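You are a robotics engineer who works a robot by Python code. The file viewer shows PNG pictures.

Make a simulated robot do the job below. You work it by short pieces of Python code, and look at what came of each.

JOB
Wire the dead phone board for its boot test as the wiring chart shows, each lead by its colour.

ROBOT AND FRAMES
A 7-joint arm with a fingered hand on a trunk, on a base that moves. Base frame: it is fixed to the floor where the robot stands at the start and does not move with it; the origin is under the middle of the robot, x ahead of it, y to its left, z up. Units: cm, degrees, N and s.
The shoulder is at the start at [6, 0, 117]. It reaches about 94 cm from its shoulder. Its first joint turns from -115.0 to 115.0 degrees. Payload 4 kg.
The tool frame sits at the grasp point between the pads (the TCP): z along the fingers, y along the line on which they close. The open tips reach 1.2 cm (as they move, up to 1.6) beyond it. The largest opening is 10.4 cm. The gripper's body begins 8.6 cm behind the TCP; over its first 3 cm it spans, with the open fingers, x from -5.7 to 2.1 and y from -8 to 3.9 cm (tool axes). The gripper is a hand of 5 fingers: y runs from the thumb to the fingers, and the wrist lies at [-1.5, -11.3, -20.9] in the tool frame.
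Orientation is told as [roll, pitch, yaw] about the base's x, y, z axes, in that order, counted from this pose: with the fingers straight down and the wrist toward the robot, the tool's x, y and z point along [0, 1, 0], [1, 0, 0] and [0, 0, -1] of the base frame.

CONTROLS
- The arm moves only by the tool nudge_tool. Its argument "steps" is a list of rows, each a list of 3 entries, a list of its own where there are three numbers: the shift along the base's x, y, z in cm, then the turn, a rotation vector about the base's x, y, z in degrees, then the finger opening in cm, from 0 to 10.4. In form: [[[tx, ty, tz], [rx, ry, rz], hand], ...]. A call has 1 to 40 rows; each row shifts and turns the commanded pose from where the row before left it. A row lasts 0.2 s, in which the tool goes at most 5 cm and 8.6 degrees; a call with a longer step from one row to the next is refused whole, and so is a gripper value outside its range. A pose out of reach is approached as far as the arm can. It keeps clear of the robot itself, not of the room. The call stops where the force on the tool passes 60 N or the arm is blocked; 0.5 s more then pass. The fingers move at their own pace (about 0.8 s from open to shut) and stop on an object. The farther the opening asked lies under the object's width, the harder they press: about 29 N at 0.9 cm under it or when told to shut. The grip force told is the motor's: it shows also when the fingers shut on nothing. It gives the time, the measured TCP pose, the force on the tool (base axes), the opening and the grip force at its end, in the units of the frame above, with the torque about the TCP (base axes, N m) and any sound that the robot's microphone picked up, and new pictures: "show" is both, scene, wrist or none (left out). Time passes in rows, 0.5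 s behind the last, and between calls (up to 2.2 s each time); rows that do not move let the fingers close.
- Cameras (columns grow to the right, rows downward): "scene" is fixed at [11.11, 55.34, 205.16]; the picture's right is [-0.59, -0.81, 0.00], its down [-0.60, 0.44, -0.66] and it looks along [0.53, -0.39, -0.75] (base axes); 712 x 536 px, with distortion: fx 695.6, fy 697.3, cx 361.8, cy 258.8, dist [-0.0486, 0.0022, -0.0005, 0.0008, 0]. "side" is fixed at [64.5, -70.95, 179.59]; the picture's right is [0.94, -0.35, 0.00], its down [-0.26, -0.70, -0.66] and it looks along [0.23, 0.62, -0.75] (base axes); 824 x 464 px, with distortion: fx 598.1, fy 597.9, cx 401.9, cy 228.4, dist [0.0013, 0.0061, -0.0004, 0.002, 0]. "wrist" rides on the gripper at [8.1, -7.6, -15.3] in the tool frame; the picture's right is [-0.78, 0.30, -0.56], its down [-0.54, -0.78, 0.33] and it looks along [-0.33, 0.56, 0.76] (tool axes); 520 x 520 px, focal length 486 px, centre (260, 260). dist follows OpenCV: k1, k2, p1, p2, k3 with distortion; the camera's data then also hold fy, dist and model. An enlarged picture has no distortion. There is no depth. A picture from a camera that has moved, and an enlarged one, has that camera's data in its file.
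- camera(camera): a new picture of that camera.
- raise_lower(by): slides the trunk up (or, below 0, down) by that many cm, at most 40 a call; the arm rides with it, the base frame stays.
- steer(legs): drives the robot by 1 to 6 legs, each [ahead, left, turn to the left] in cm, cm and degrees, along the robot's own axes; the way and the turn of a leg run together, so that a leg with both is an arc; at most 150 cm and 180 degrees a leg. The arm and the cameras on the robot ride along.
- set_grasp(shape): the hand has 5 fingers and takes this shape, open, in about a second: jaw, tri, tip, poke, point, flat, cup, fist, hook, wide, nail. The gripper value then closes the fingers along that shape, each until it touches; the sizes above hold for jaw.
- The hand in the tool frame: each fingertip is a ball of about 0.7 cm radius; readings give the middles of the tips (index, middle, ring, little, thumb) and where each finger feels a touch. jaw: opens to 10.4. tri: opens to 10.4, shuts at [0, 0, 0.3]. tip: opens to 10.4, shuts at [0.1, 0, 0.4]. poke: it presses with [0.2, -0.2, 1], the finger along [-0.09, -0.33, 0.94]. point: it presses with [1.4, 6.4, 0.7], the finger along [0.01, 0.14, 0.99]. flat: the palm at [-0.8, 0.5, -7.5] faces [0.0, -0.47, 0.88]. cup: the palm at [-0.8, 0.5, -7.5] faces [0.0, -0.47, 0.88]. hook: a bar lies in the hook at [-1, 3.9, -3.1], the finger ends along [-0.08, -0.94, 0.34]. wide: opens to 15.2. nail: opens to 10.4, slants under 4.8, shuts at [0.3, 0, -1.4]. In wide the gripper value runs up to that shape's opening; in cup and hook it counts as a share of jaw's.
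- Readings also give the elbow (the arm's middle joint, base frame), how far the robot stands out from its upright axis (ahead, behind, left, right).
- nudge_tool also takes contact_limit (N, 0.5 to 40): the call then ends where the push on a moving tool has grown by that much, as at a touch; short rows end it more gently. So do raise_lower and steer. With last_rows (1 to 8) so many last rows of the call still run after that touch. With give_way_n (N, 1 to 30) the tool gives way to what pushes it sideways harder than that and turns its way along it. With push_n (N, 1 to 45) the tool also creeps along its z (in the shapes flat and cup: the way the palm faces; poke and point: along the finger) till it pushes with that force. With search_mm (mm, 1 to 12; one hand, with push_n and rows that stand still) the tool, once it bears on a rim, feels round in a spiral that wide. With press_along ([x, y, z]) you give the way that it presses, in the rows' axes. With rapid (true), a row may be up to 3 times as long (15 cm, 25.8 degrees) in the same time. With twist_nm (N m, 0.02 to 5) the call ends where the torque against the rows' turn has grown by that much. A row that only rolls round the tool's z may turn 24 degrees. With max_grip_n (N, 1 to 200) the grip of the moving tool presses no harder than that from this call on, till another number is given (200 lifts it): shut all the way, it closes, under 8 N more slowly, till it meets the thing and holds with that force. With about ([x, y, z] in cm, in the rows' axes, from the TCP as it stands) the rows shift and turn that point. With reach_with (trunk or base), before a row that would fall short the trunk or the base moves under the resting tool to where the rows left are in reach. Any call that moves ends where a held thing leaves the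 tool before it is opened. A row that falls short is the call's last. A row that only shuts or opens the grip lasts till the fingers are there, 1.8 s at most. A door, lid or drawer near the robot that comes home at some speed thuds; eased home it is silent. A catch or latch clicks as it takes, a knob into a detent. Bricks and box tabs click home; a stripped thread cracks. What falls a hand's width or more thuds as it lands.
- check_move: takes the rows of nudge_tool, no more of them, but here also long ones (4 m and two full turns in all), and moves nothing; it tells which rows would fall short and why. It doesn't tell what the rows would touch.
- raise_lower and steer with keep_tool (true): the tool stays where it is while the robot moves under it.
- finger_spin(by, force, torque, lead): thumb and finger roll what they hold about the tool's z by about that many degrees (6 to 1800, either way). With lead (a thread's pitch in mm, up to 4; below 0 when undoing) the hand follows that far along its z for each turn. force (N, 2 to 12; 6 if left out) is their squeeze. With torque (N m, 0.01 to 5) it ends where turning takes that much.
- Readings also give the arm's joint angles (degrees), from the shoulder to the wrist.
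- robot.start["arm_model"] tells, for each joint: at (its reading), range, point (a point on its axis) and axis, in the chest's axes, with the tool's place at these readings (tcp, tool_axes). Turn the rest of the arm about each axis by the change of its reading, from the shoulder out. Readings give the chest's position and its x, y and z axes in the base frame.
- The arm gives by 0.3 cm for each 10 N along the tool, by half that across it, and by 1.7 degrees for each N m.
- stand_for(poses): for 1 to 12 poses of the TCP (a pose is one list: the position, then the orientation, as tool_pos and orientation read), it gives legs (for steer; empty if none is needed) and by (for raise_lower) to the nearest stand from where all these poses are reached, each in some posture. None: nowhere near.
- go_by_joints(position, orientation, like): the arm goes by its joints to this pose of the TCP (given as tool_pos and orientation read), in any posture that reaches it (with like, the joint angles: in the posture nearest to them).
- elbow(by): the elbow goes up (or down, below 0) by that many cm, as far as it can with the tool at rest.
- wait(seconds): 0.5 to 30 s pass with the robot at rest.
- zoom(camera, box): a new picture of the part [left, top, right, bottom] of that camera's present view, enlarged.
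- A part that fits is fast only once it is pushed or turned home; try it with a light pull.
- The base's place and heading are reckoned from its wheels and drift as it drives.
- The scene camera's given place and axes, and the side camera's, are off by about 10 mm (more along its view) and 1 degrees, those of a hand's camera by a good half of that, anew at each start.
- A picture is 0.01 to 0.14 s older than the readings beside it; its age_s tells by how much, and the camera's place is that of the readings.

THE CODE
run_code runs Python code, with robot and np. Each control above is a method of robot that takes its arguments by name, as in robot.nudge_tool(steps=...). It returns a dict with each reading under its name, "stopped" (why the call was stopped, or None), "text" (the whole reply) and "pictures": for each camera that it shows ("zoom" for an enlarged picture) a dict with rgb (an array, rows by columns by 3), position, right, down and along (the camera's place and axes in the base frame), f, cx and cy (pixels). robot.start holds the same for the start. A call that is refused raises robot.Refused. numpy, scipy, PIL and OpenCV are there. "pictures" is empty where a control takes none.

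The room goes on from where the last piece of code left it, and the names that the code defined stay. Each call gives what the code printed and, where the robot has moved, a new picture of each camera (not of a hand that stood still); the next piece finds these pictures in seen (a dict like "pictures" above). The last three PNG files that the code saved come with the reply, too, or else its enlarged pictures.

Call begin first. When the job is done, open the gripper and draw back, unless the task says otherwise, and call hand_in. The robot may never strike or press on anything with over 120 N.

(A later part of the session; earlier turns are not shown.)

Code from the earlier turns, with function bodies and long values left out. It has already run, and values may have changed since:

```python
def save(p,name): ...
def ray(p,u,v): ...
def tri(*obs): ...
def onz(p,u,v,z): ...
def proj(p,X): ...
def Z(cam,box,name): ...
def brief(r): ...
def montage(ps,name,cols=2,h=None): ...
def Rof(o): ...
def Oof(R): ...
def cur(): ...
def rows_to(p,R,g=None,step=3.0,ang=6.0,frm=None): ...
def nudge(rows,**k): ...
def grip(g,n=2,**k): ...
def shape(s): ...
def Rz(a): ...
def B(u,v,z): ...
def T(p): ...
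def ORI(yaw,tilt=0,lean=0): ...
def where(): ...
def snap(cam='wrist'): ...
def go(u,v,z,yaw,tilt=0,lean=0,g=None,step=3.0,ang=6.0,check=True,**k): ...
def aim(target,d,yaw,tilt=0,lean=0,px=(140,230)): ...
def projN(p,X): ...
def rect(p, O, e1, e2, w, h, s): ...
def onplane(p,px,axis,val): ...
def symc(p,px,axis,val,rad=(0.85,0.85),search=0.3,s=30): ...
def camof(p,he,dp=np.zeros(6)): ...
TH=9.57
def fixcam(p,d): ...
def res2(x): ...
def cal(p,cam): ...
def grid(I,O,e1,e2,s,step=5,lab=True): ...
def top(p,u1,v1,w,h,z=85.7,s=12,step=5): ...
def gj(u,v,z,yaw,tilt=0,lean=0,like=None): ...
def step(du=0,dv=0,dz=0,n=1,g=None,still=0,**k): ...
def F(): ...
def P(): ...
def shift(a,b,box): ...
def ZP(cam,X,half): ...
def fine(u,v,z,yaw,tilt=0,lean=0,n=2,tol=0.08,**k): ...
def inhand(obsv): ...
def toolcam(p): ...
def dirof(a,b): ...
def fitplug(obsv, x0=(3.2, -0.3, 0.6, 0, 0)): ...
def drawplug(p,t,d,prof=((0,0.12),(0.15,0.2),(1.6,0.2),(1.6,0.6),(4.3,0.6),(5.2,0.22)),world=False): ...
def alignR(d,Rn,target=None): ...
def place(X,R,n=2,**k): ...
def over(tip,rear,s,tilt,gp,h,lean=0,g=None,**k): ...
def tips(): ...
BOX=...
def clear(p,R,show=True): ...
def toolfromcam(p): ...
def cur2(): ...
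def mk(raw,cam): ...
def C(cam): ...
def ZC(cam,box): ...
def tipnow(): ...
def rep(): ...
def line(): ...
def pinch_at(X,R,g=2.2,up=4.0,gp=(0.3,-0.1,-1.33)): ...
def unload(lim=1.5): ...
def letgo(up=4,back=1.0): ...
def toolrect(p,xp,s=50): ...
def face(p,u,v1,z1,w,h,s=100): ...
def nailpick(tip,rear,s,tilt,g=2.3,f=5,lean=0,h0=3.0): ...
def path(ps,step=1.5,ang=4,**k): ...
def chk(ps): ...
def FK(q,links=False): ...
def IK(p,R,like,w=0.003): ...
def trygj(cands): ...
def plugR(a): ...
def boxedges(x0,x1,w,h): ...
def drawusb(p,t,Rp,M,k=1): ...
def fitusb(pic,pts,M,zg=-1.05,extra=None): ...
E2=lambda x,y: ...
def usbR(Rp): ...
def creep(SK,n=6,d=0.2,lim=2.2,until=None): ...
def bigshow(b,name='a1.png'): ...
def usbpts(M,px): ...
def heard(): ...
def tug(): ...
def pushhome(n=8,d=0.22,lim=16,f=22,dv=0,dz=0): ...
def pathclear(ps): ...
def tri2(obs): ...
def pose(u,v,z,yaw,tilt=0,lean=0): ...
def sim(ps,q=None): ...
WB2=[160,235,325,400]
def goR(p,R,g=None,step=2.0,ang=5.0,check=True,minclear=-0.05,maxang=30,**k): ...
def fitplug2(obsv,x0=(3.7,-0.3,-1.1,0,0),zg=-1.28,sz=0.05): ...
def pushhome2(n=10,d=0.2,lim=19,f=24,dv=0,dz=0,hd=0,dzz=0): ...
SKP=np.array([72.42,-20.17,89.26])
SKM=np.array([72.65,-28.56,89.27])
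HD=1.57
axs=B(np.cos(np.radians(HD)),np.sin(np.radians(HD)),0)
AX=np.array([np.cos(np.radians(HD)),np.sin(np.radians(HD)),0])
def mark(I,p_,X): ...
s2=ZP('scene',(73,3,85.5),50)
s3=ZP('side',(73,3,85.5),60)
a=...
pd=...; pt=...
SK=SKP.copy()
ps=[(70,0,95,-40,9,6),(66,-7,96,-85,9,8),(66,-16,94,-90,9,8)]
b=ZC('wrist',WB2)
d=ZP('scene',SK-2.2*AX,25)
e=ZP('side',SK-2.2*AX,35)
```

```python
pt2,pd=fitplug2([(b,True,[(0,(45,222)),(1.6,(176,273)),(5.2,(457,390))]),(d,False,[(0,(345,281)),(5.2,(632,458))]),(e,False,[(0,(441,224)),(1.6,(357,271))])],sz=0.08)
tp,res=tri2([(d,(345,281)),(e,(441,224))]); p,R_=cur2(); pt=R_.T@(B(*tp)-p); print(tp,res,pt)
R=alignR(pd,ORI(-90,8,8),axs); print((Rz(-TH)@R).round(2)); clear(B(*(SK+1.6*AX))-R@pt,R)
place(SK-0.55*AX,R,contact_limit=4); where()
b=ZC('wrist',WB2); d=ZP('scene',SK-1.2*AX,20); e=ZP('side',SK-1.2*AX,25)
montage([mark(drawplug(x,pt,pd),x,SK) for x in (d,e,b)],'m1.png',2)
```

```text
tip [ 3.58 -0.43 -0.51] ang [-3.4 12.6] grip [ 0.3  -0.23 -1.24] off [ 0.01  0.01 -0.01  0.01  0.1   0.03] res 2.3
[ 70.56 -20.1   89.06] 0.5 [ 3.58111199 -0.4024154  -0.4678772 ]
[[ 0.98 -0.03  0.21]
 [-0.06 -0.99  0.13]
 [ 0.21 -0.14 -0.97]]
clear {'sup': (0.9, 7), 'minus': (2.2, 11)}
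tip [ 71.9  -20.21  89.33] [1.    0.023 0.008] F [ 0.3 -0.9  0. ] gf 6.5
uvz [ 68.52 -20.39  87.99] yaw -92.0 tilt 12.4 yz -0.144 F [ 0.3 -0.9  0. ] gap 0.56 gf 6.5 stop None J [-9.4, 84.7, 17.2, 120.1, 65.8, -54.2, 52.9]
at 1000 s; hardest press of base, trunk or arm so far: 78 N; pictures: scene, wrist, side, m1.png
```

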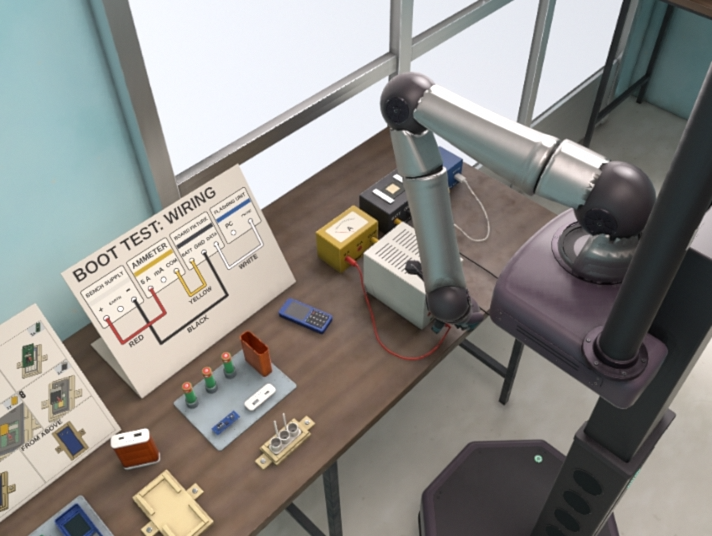

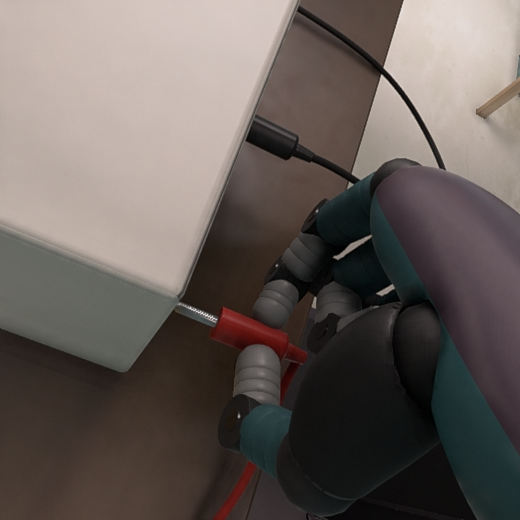

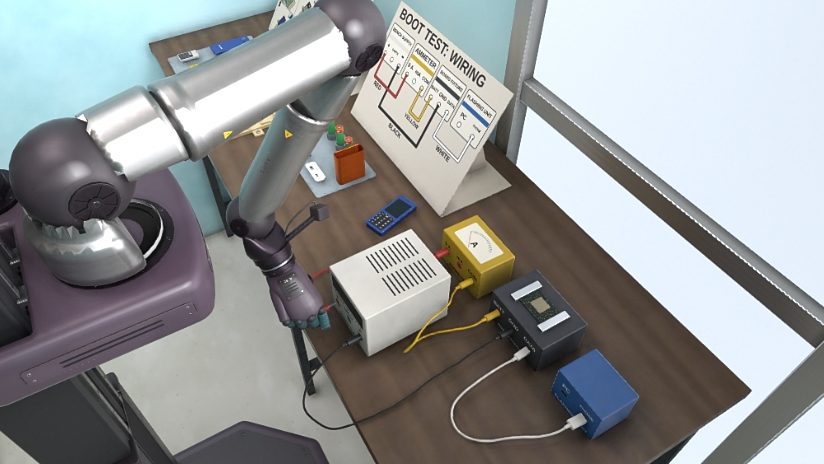

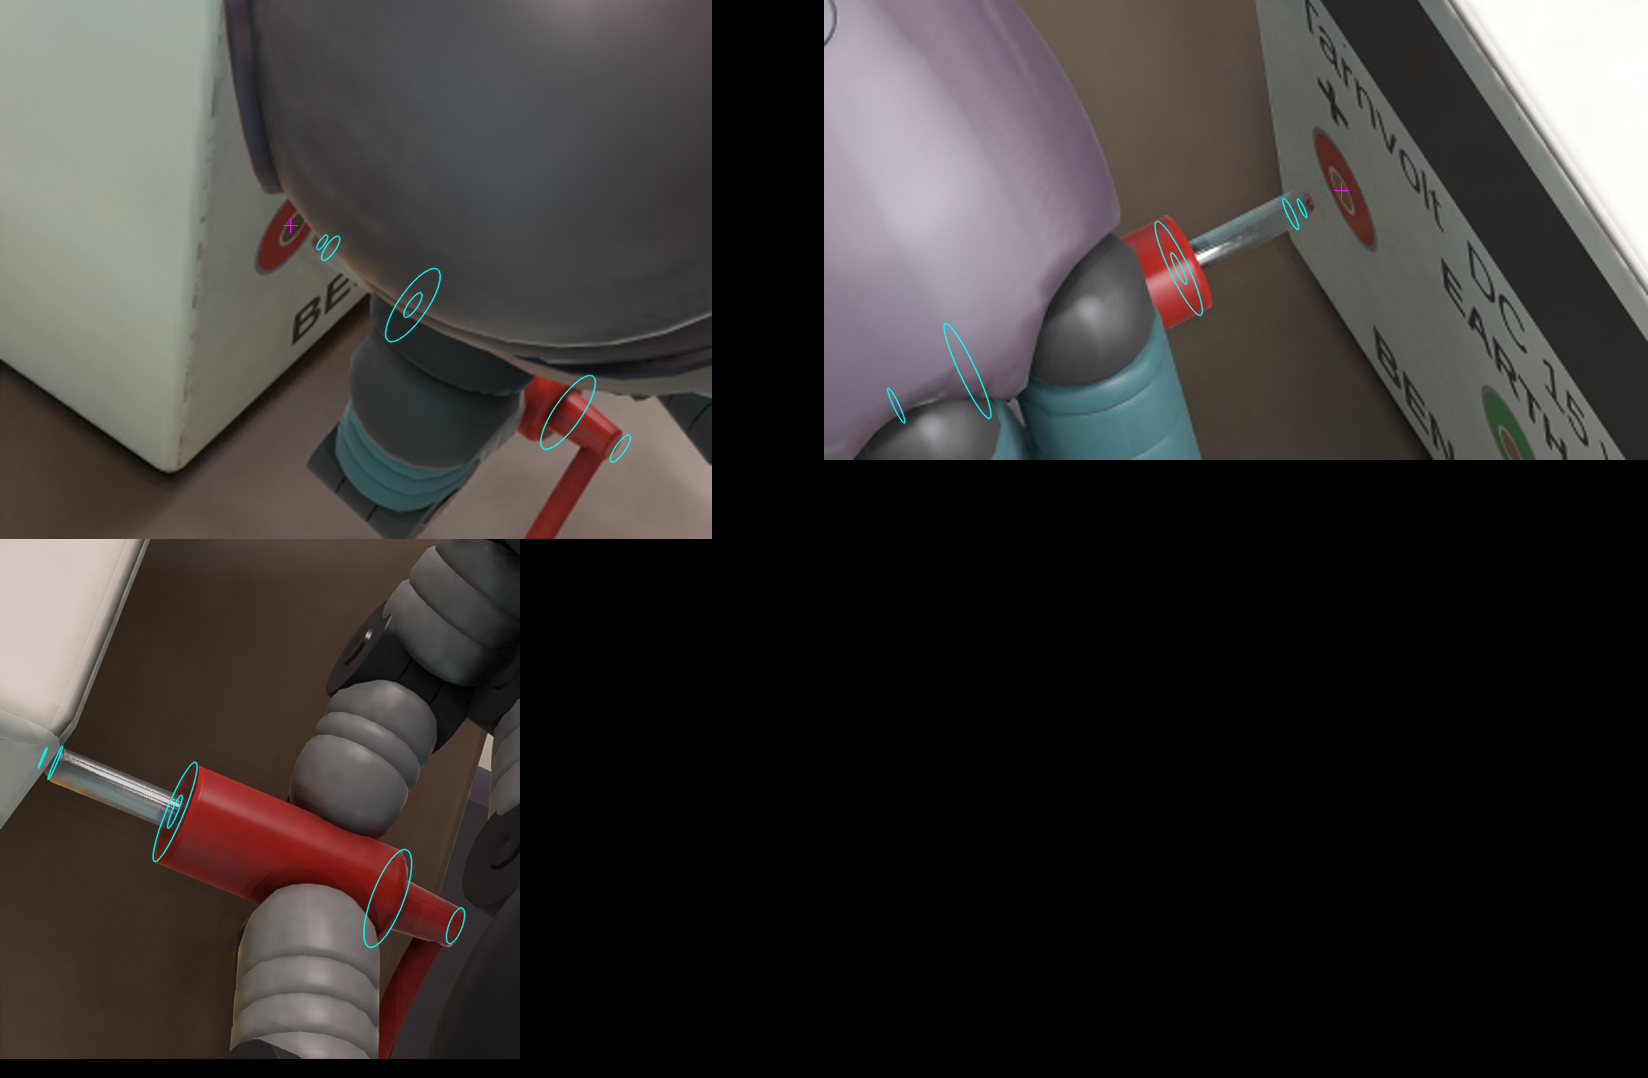

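```python
creep(SK,n=8,d=0.16,lim=2.5,until=73.1); tips(); line()
d=ZP('scene',SK-1.2*AX,20); e=ZP('side',SK-1.2*AX,25)
montage([mark(drawplug(x,pt,pd),x,SK) for x in (d,e)],'m1.png',2)
```

```text
tip [ 72.06 -20.21  89.34] F [ 0.4 -0.1  0. ] gf 6.6 gap 0.56 []
tip [ 72.22 -20.12  89.26] F [0.4 0.8 0. ] gf 6.3 gap 0.56 []
tip [ 72.45 -20.2   89.32] F [ 0.2  0.4 -0.2] gf 6.3 gap 0.56 []
tip [ 72.65 -20.24  89.18] F [-0.6 -0.2 -0.3] gf 6.9 gap 0.56 []
tip [ 72.69 -20.22  89.18] F [-0.6 -1.   0.9] gf 6.8 gap 0.56 []
tip [ 72.87 -20.07  89.31] F [-0.2  0.   0.8] gf 6.2 gap 0.56 []
tip [ 72.95 -20.18  89.39] F [-2.3 -0.9  0.9] gf 5.7 gap 0.56 []
tip [ 73.16 -20.16  89.26] F [-2.9  1.4 -0.3] gf 7.0 gap 0.56 []
  gap 0.56 gf 7.0 tips [0.42, 0.96, -1.45] [-0.86, -0.33, -5.79] [0.27, -1.33, -1.48] touch [[0.31, 0.33, -1.32], None, None, None, [0.34, -0.89, -1.41]]
F tool [-3.  -1.2 -0.2] line through (tool) [ 0.2 -0.4 -0.4]
at 1005 s; hardest press of base, trunk or arm so far: 78 N; pictures: scene, wrist, side, m1.png
```

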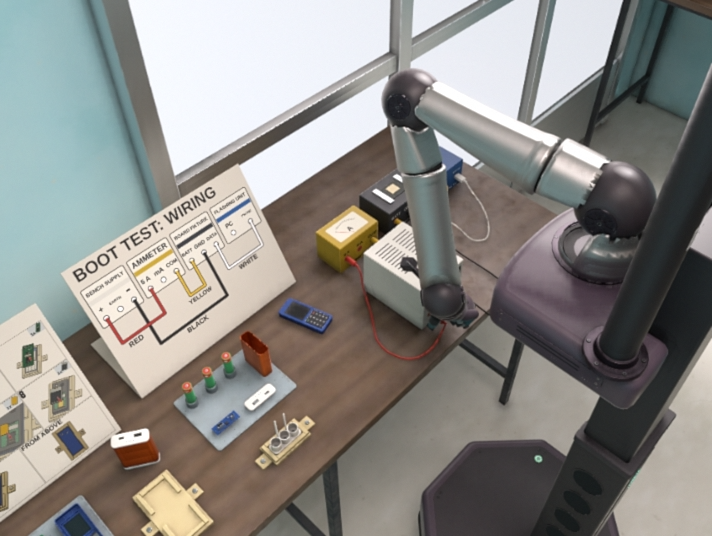

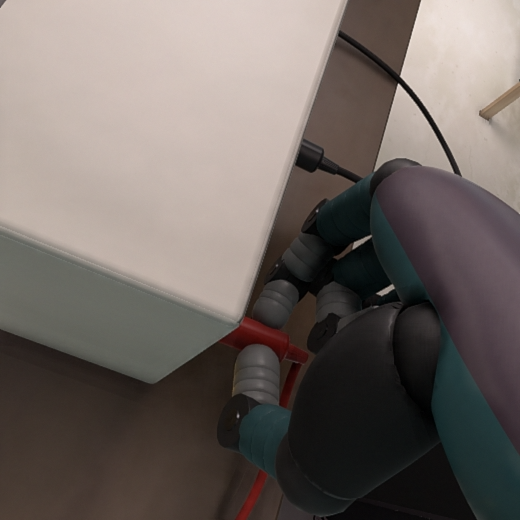

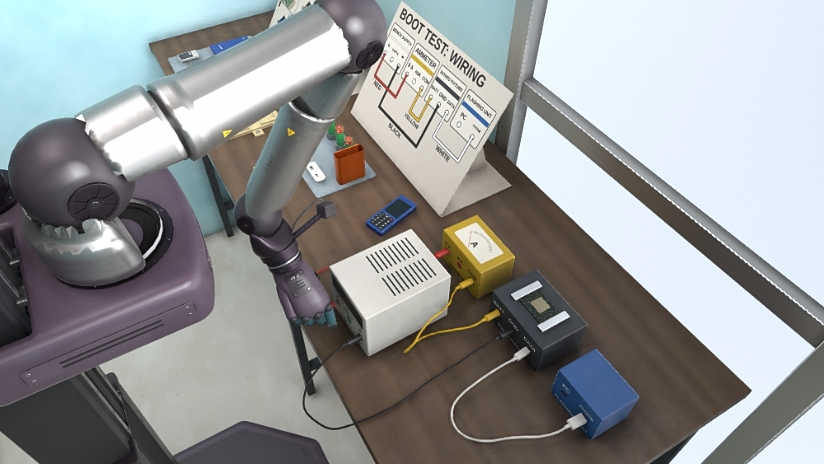

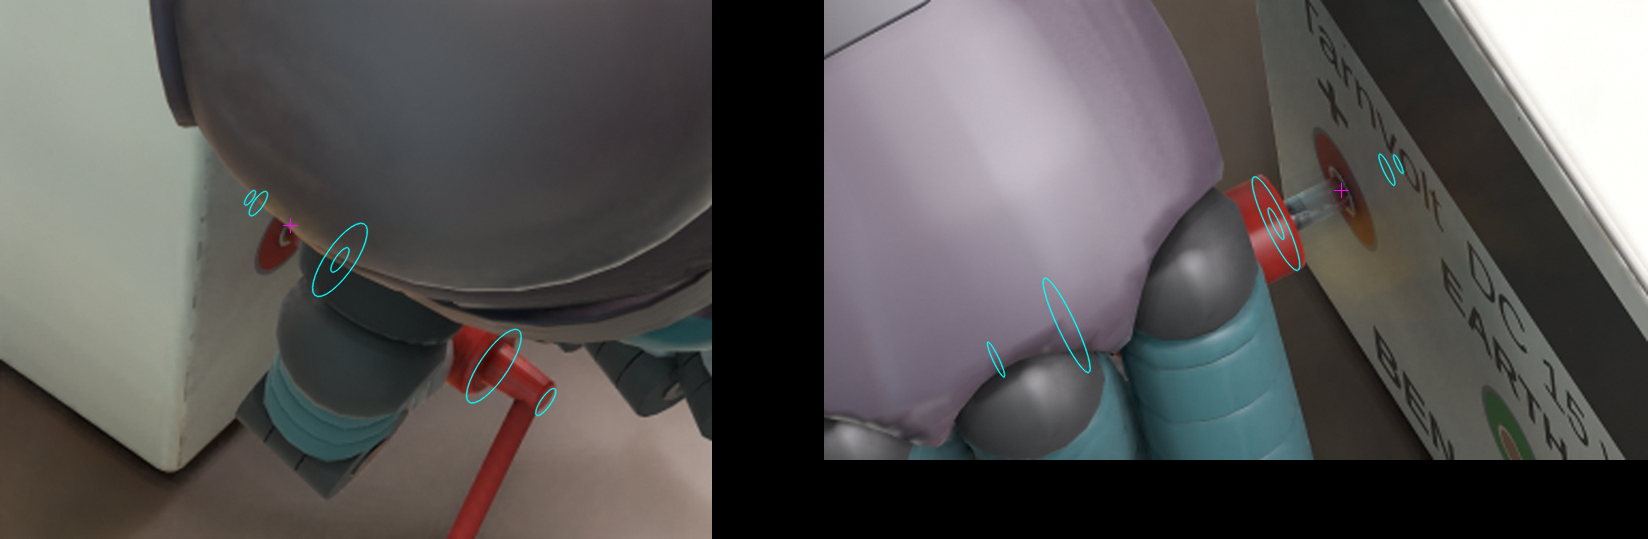

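```python
print(pushhome2(n=9,d=0.2,lim=17,f=24,dv=0.03,hd=HD))
d=ZP('scene',SK-1.2*AX,20); e=ZP('side',SK-1.2*AX,25)
montage([mark(drawplug(x,B(*(SK+1.6*AX)),axs,world=True),x,SK) for x in (d,e)],'m1.png',2)
```

```text
tip [ 73.36 -20.1   89.28] F [-4.2  0.7 -0.4] gf 23.7 gap 0.45 []
tip [ 73.46 -20.09  89.23] F [-5.5  0.9  0.3] gf 24.2 gap 0.46 []
tip [ 73.59 -20.11  89.27] F [-7.4 -0.3 -0.4] gf 24.1 gap 0.46 []
tip [ 73.7  -20.09  89.31] F [-9.2  0.3  0.5] gf 24.6 gap 0.46 []
>> nudge_tool heard: snap
tip [ 74.05 -19.99  89.31] F [-8.1  0.7 -0.1] gf 23.8 gap 0.45 ['heard: snap']
  gap 0.45 gf 23.8 tips [0.43, 0.83, -1.39] [-0.92, -0.16, -5.92] [0.25, -1.2, -1.51] touch [[0.21, 0.34, -1.32], None, None, None, [0.29, -0.7, -1.24]]
F tool [-8.  -0.4 -1.6] line through (tool) [ 0.3 -0.2 -1.3]
[('nudge_tool', 1009.0, 'heard: snap')]
at 1009 s; hardest press of base, trunk or arm so far: 78 N; pictures: scene, wrist, side, m1.png
```

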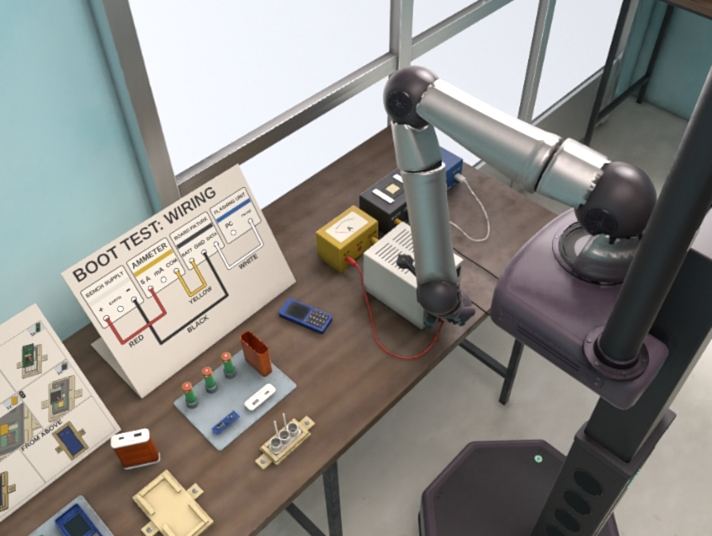

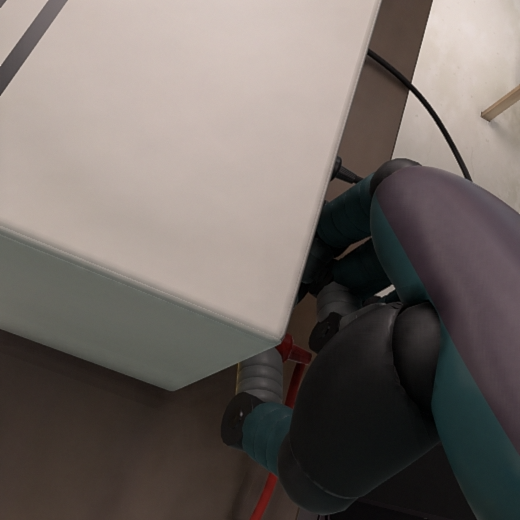

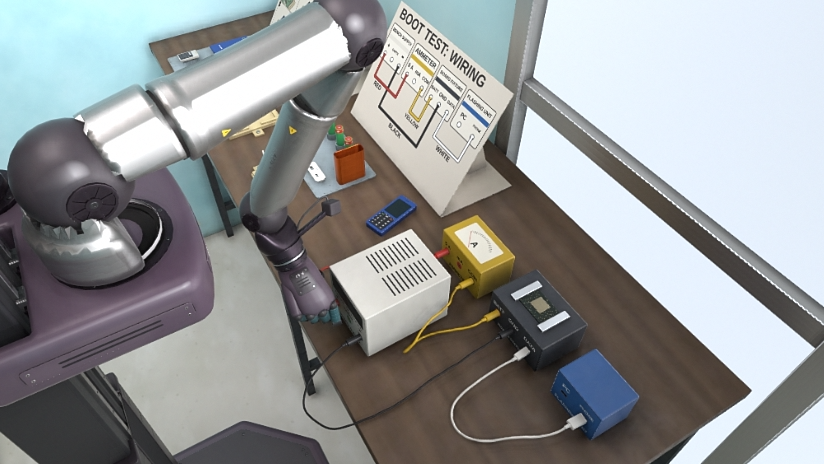

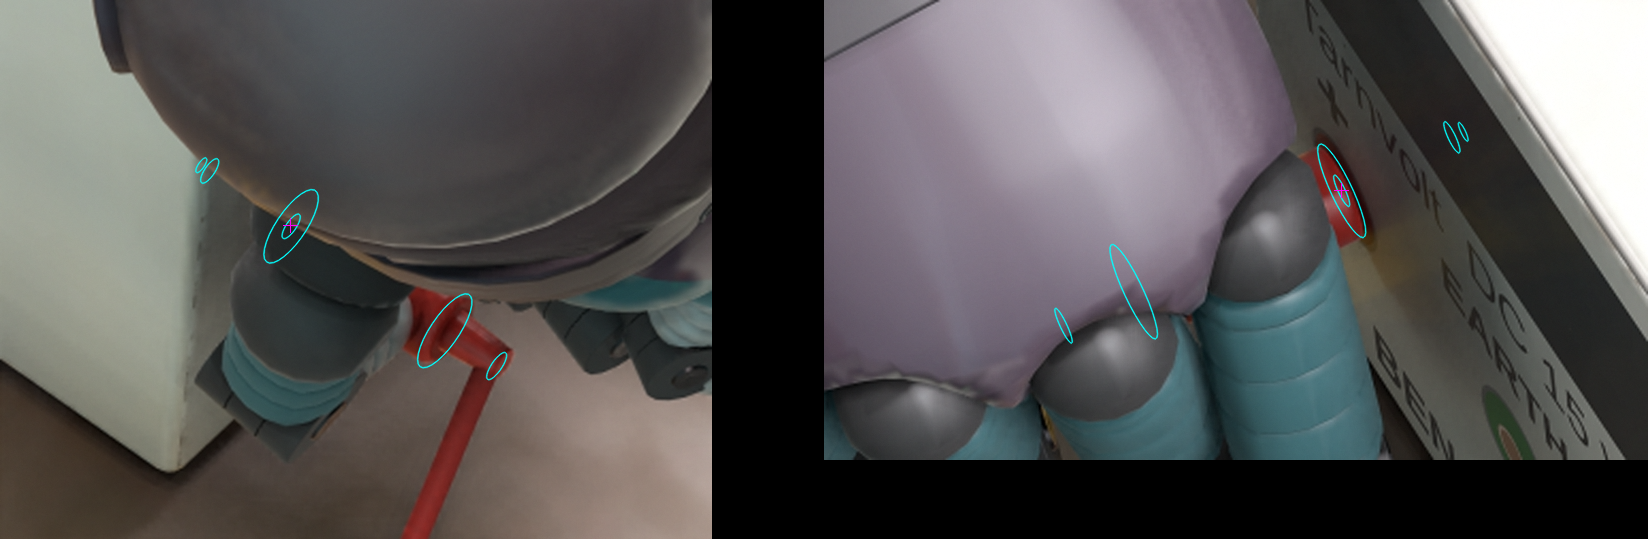

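```python
step(du=0.1,dv=0.08,still=1); print(F())
tug(); unload()
grip(2.1,max_grip_n=5); tips(); p,R=cur()
r=goR(p-R[:,2]*4+B(-0.4,0,0),R,step=1.0,contact_limit=6); where()
ps=[(68.5,-17,98,-90,6,8),(72,-5,104,-80,3,8),(78,4,110,-70,0,8)]
sim(ps)
if pathclear(ps)>0.5 and chk(ps): path(ps,step=2.0,ang=5)
ims=[]
for X,h1,h2 in (((71,-24.4,89.2),35,45),((95,-23.6,88.8),35,45),((95,-40.4,88.8),35,45),((95,-57,88.8),30,40)):
    ims+= [ZP('scene',X,h1),ZP('side',X,h2)]
montage(ims[:4],'m1.png',2); montage(ims[4:],'m2.png',2)
```

```text
[-8.2 -1.   0.1]
pull [ 3.5  0.3 -1. ] [ 70.44 -20.12  87.95]
unloaded [-1.6  1.   0.4]
  gap 2.19 gf 0.0 tips [0.31, 1.82, -1.3] [-0.9, -0.43, -4.77] [0.34, -1.94, -1.66] touch None
uvz [ 69.26 -20.66  91.85] yaw -92.0 tilt 12.4 yz -0.146 F [-0.6  0.4 -1. ] gap 2.14 gf 0.1 stop None J [-8.1, 77.5, 18.1, 125.0, 68.6, -53.3, 50.2]
(68.5, -17, 98, -90, 6, 8) [ -8.  65.  27. 129.  87. -53.  31.] 0.0 [ 76.07 -19.31 151.36]
(72, -5, 104, -80, 3, 8) [-13.  59.  41. 116. 107. -65.   7.] 0.0 [ 73.87 -16.84 154.58]
(78, 4, 110, -70, 0, 8) [-17.  58.  47.  98. 115. -77. -16.] 0.0 [ 73.18 -15.3  155.03]
(68.5, -17, 98, -90, 6, 8) 2.3
(72, -5, 104, -80, 3, 8) 3.1
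(78, 4, 110, -70, 0, 8) 11.3
[(68.5, -17, 98, -90, 6, 8), (72, -5, 104, -80, 3, 8), (78, 4, 110, -70, 0, 8)] 13 every row is in reach
uvz [ 78.18   3.99 110.03] yaw -69.9 tilt 0.2 yz -0.139 F [-0.2 -0.9  0.3] gap 2.14 gf 0.1 stop None J [-17.1, 57.8, 45.5, 98.0, 115.3, -75.8, -16.9]
  gap 2.14 gf 0.1 tips [0.31, 1.82, -1.3] [-0.93, -0.42, -4.62] [0.32, -1.77, -1.46] touch None
at 1024 s; hardest press of base, trunk or arm so far: 78 N; pictures: scene, wrist, side, m1.png, m2.png
```

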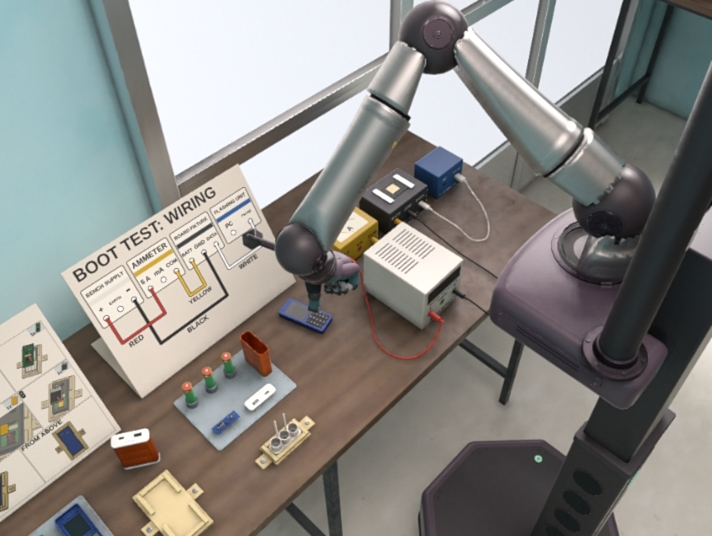

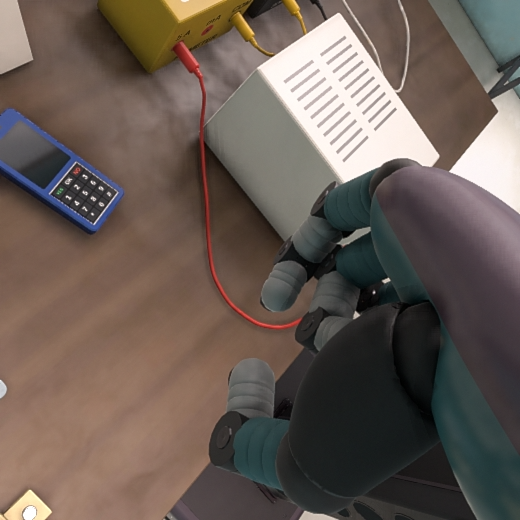

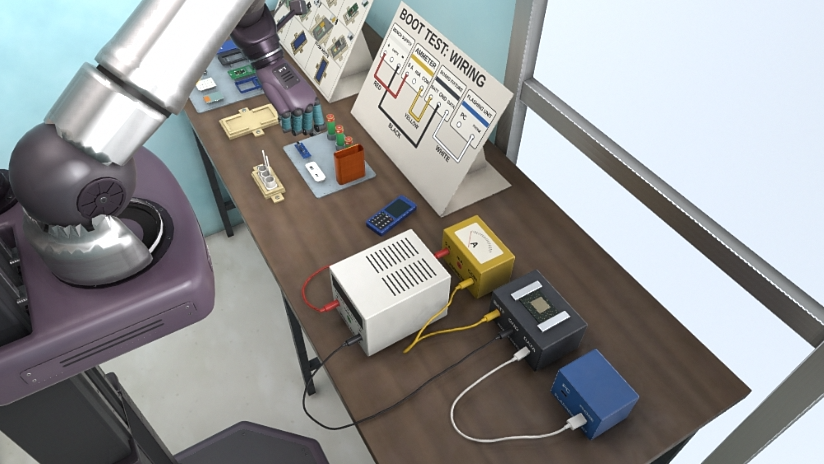

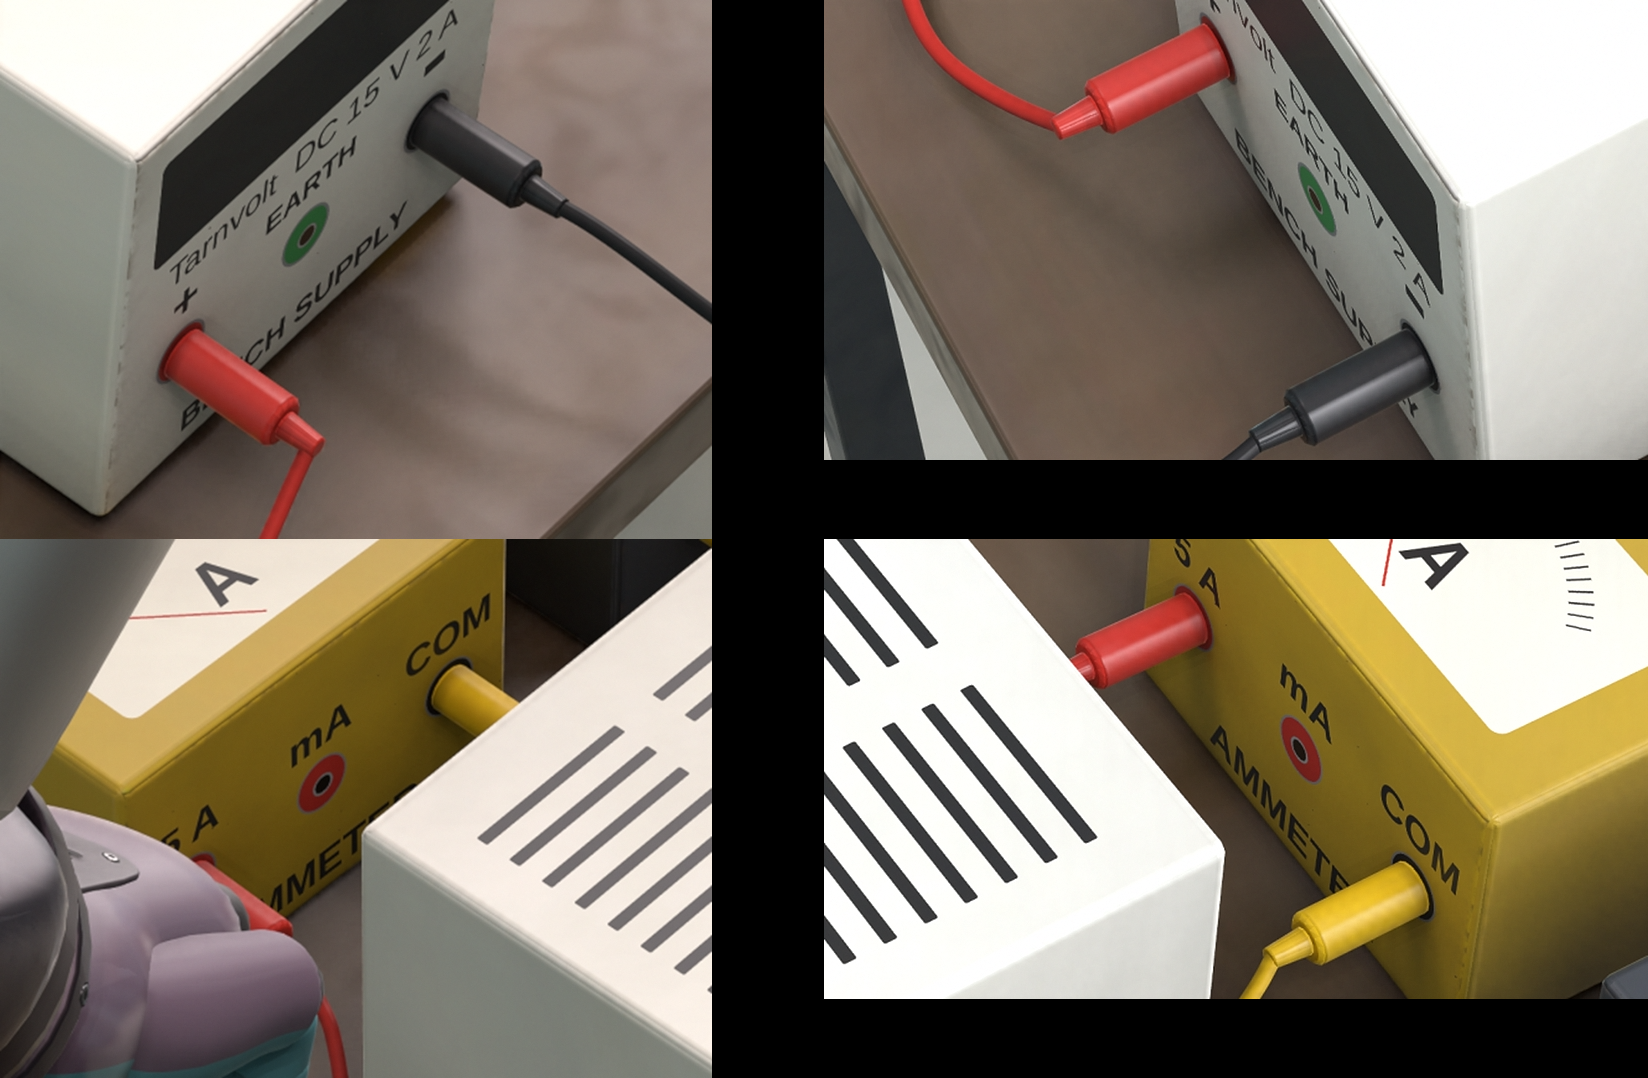

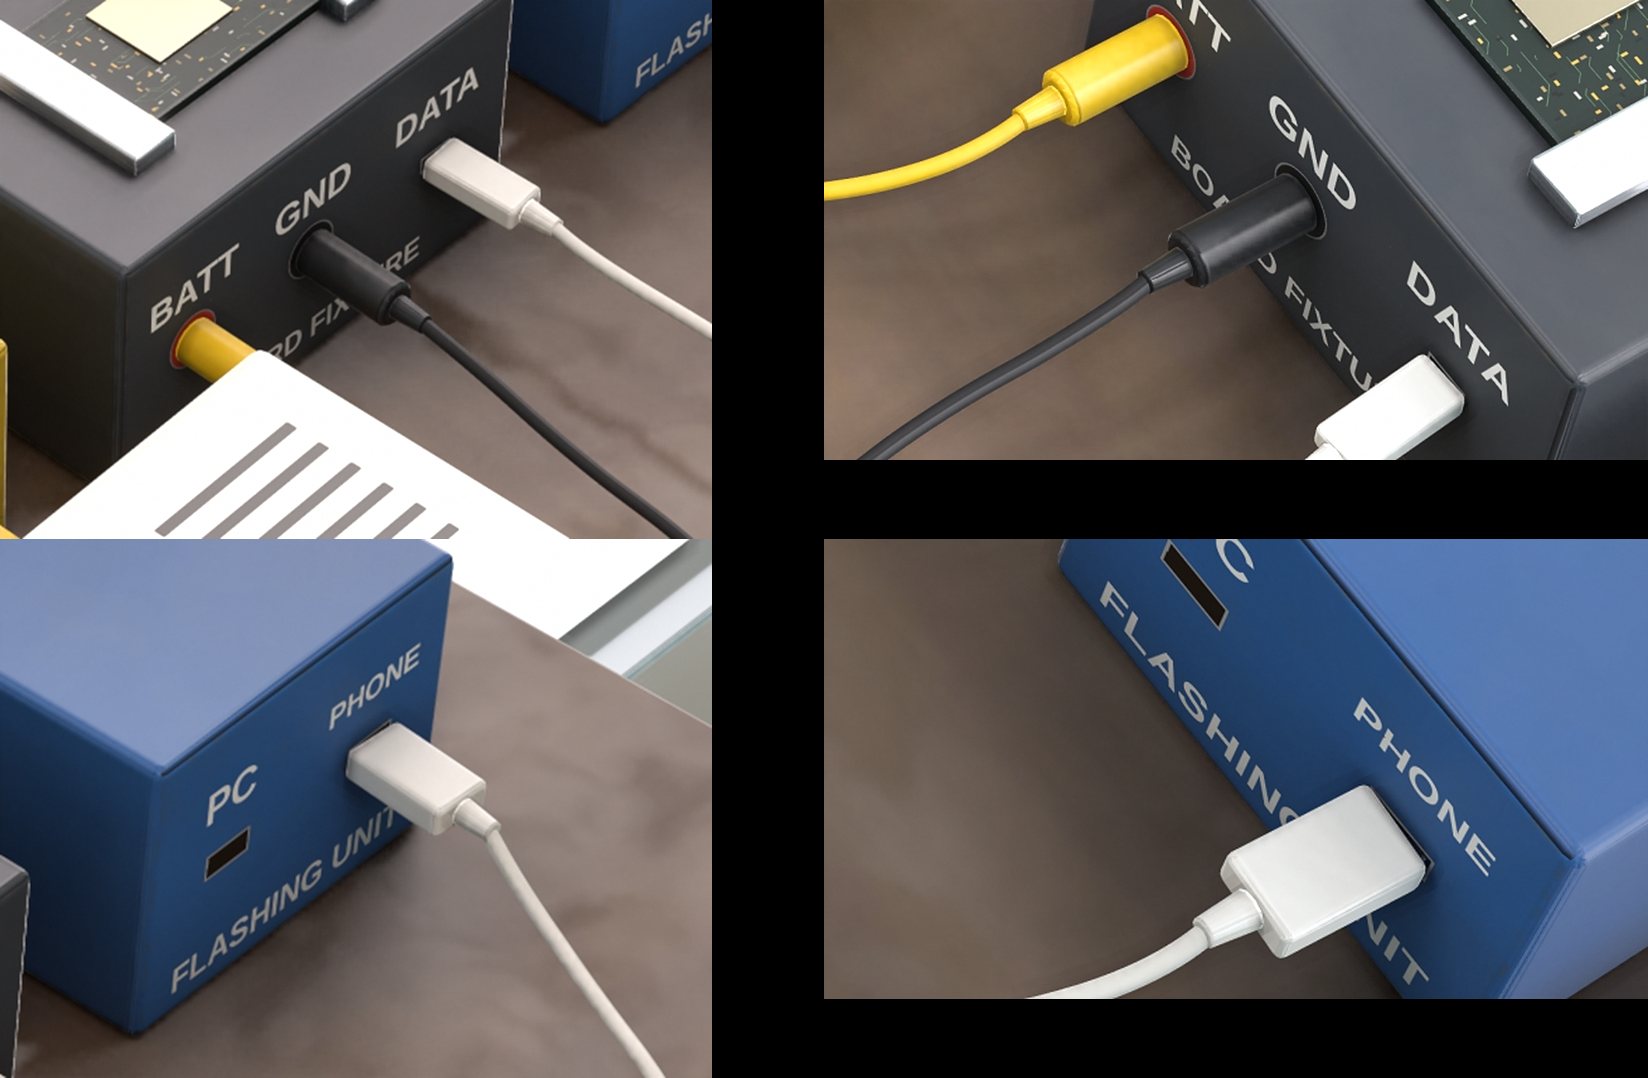

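```python
ps=[(72,10,114,-60,0,8)]
if pathclear(ps)>3 and chk(ps): path(ps,step=2.0,ang=5)
shape('jaw'); grip(10.4,n=1,max_grip_n=200); where()
ims=[]
for X,A in (((96.42,-19.45,88.77),np.array([1,0,0])),((96.42,-27.83,88.77),np.array([1,0,0])),((96.42,-36.13,88.77),np.array([1,0,0])),((96.42,-40.35,88.77),np.array([1,0,0])),(SKP,AX),(SKM,AX)):
    X=np.array(X); e=ZP('side',X-1.6*A,22); I=drawplug(e,B(*(X+1.6*A)),B(*A),world=True); ims.append(I[:,112:712])
montage(ims,'m1.png',3)
ch=ZC('side',[345,0,525,220]); save(ch,'m2.png')
s0=robot.start['pictures']['side']['rgb']; s1=C('side')['rgb']
montage([s0,s1],'m3.png',2)
```

```text
(72, 10, 114, -60, 0, 8) 18.8
[(72, 10, 114, -60, 0, 8)] 4 every row is in reach
uvz [ 71.8   10.18 113.74] yaw -60.3 tilt -0.2 yz -0.144 F [-0.2  0.4 -0.6] gap 2.14 gf 0.0 stop None J [-25.5, 55.0, 50.8, 97.9, 117.6, -80.9, -17.7]
  gap 2.14 gf 0.0 tips [0.31, 1.82, -1.3] [-0.93, -0.42, -4.62] [0.32, -1.77, -1.46] touch None
uvz [ 71.77  10.17 113.75] yaw -60.3 tilt -0.2 yz -0.144 F [ 0.1 -0.4  0.9] gap 10.2 gf 0.0 stop None J [-25.5, 54.9, 50.8, 98.0, 117.6, -80.9, -17.7]
at 1028 s; hardest press of base, trunk or arm so far: 78 N; pictures: scene, wrist, side, m1.png, m2.png, m3.png
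```

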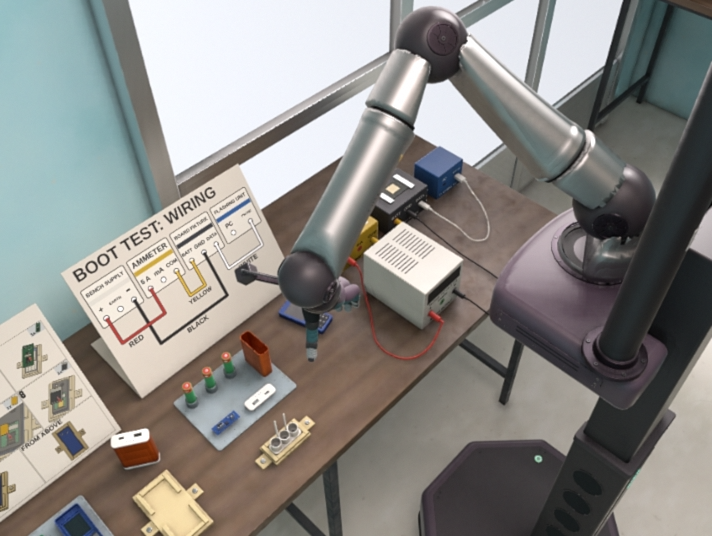

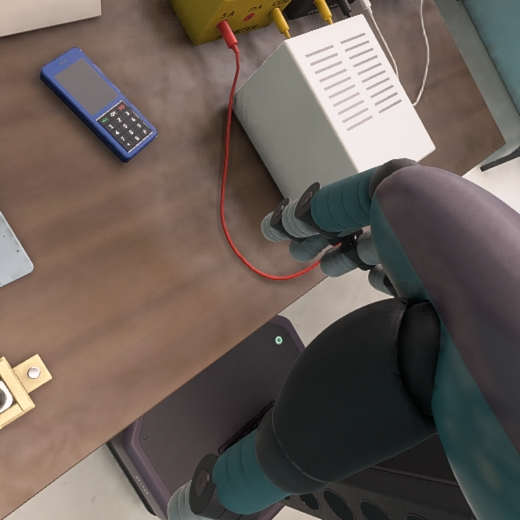

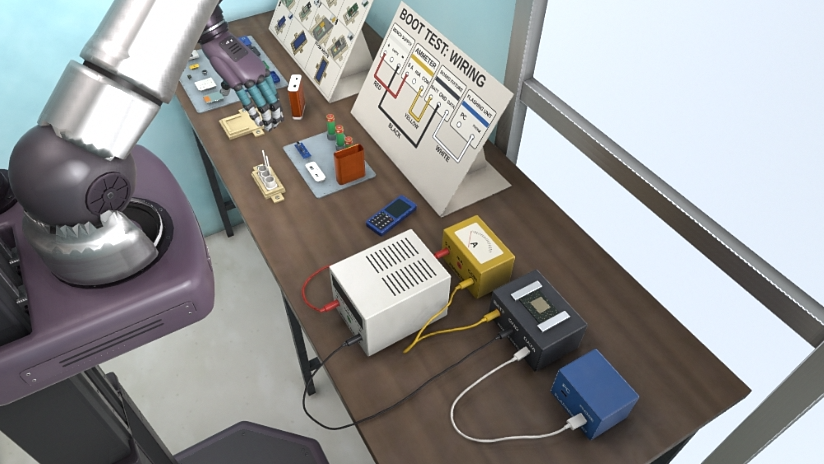

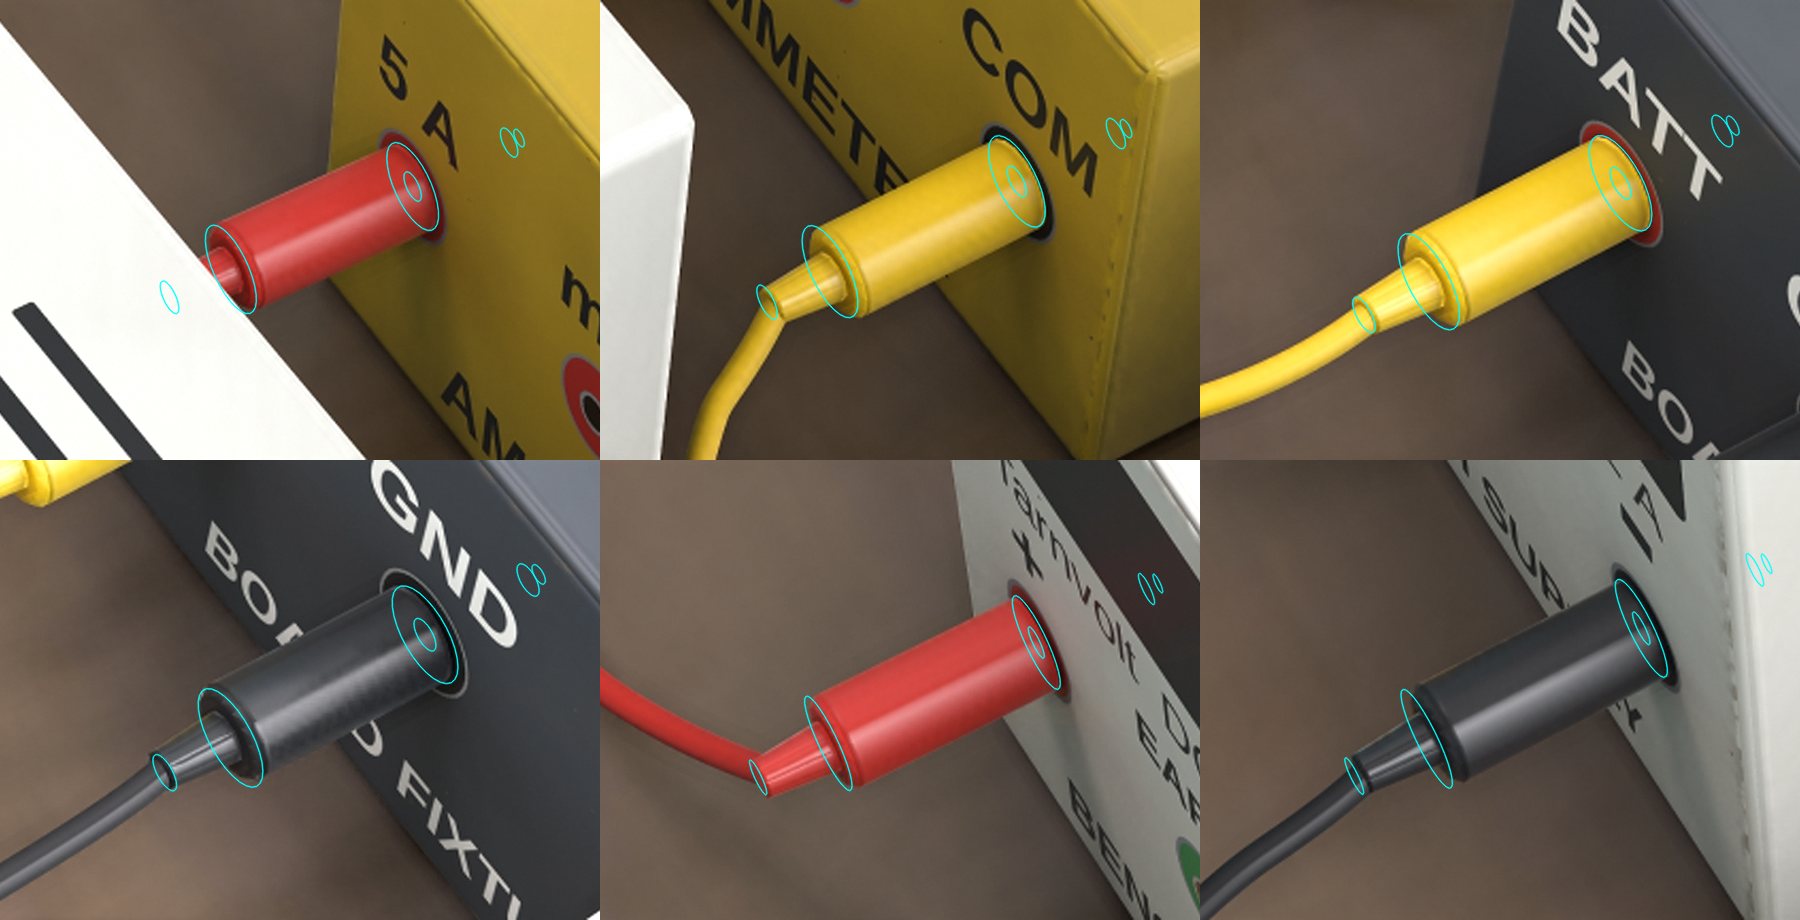

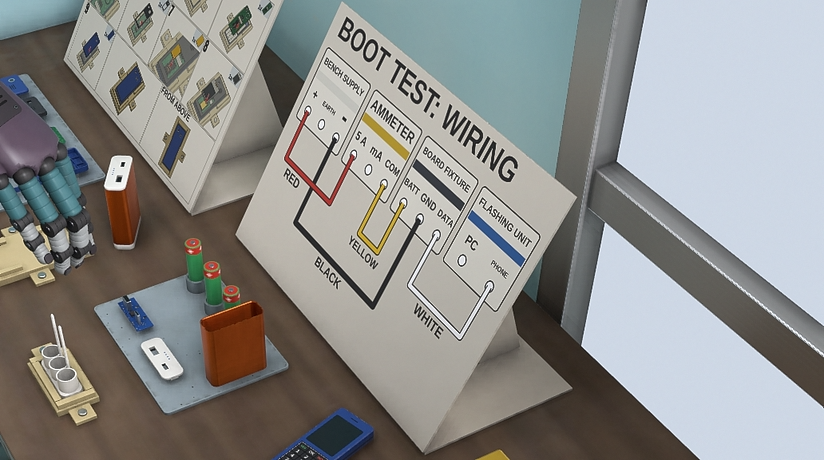

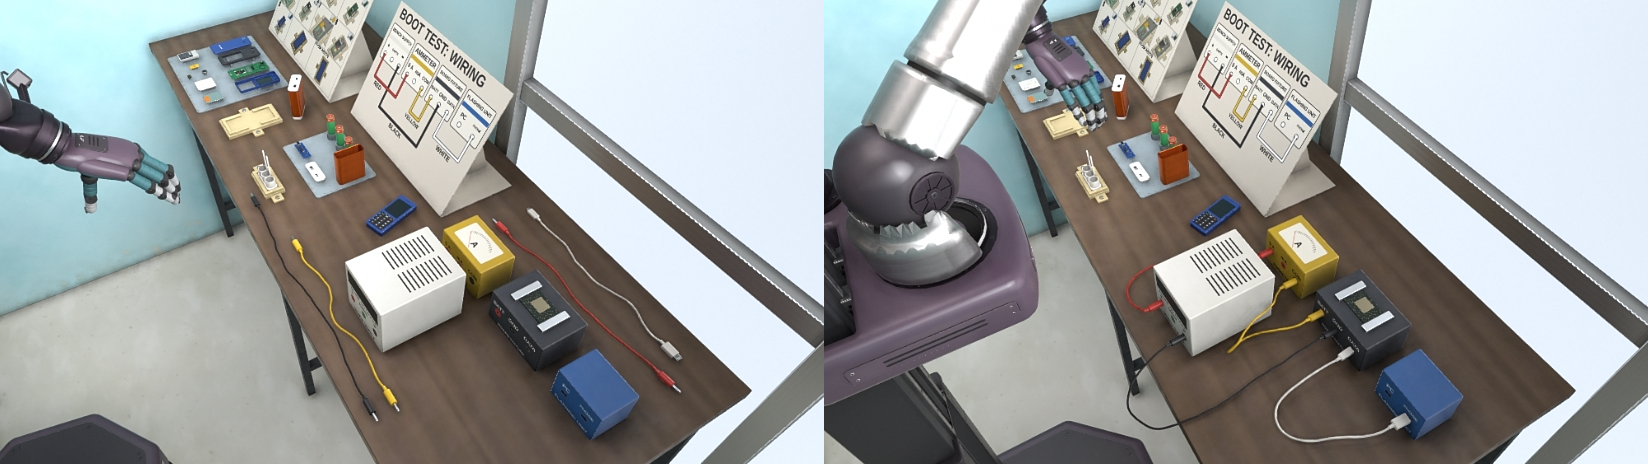

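Request:
hand_in()

```text
Handed in.
```

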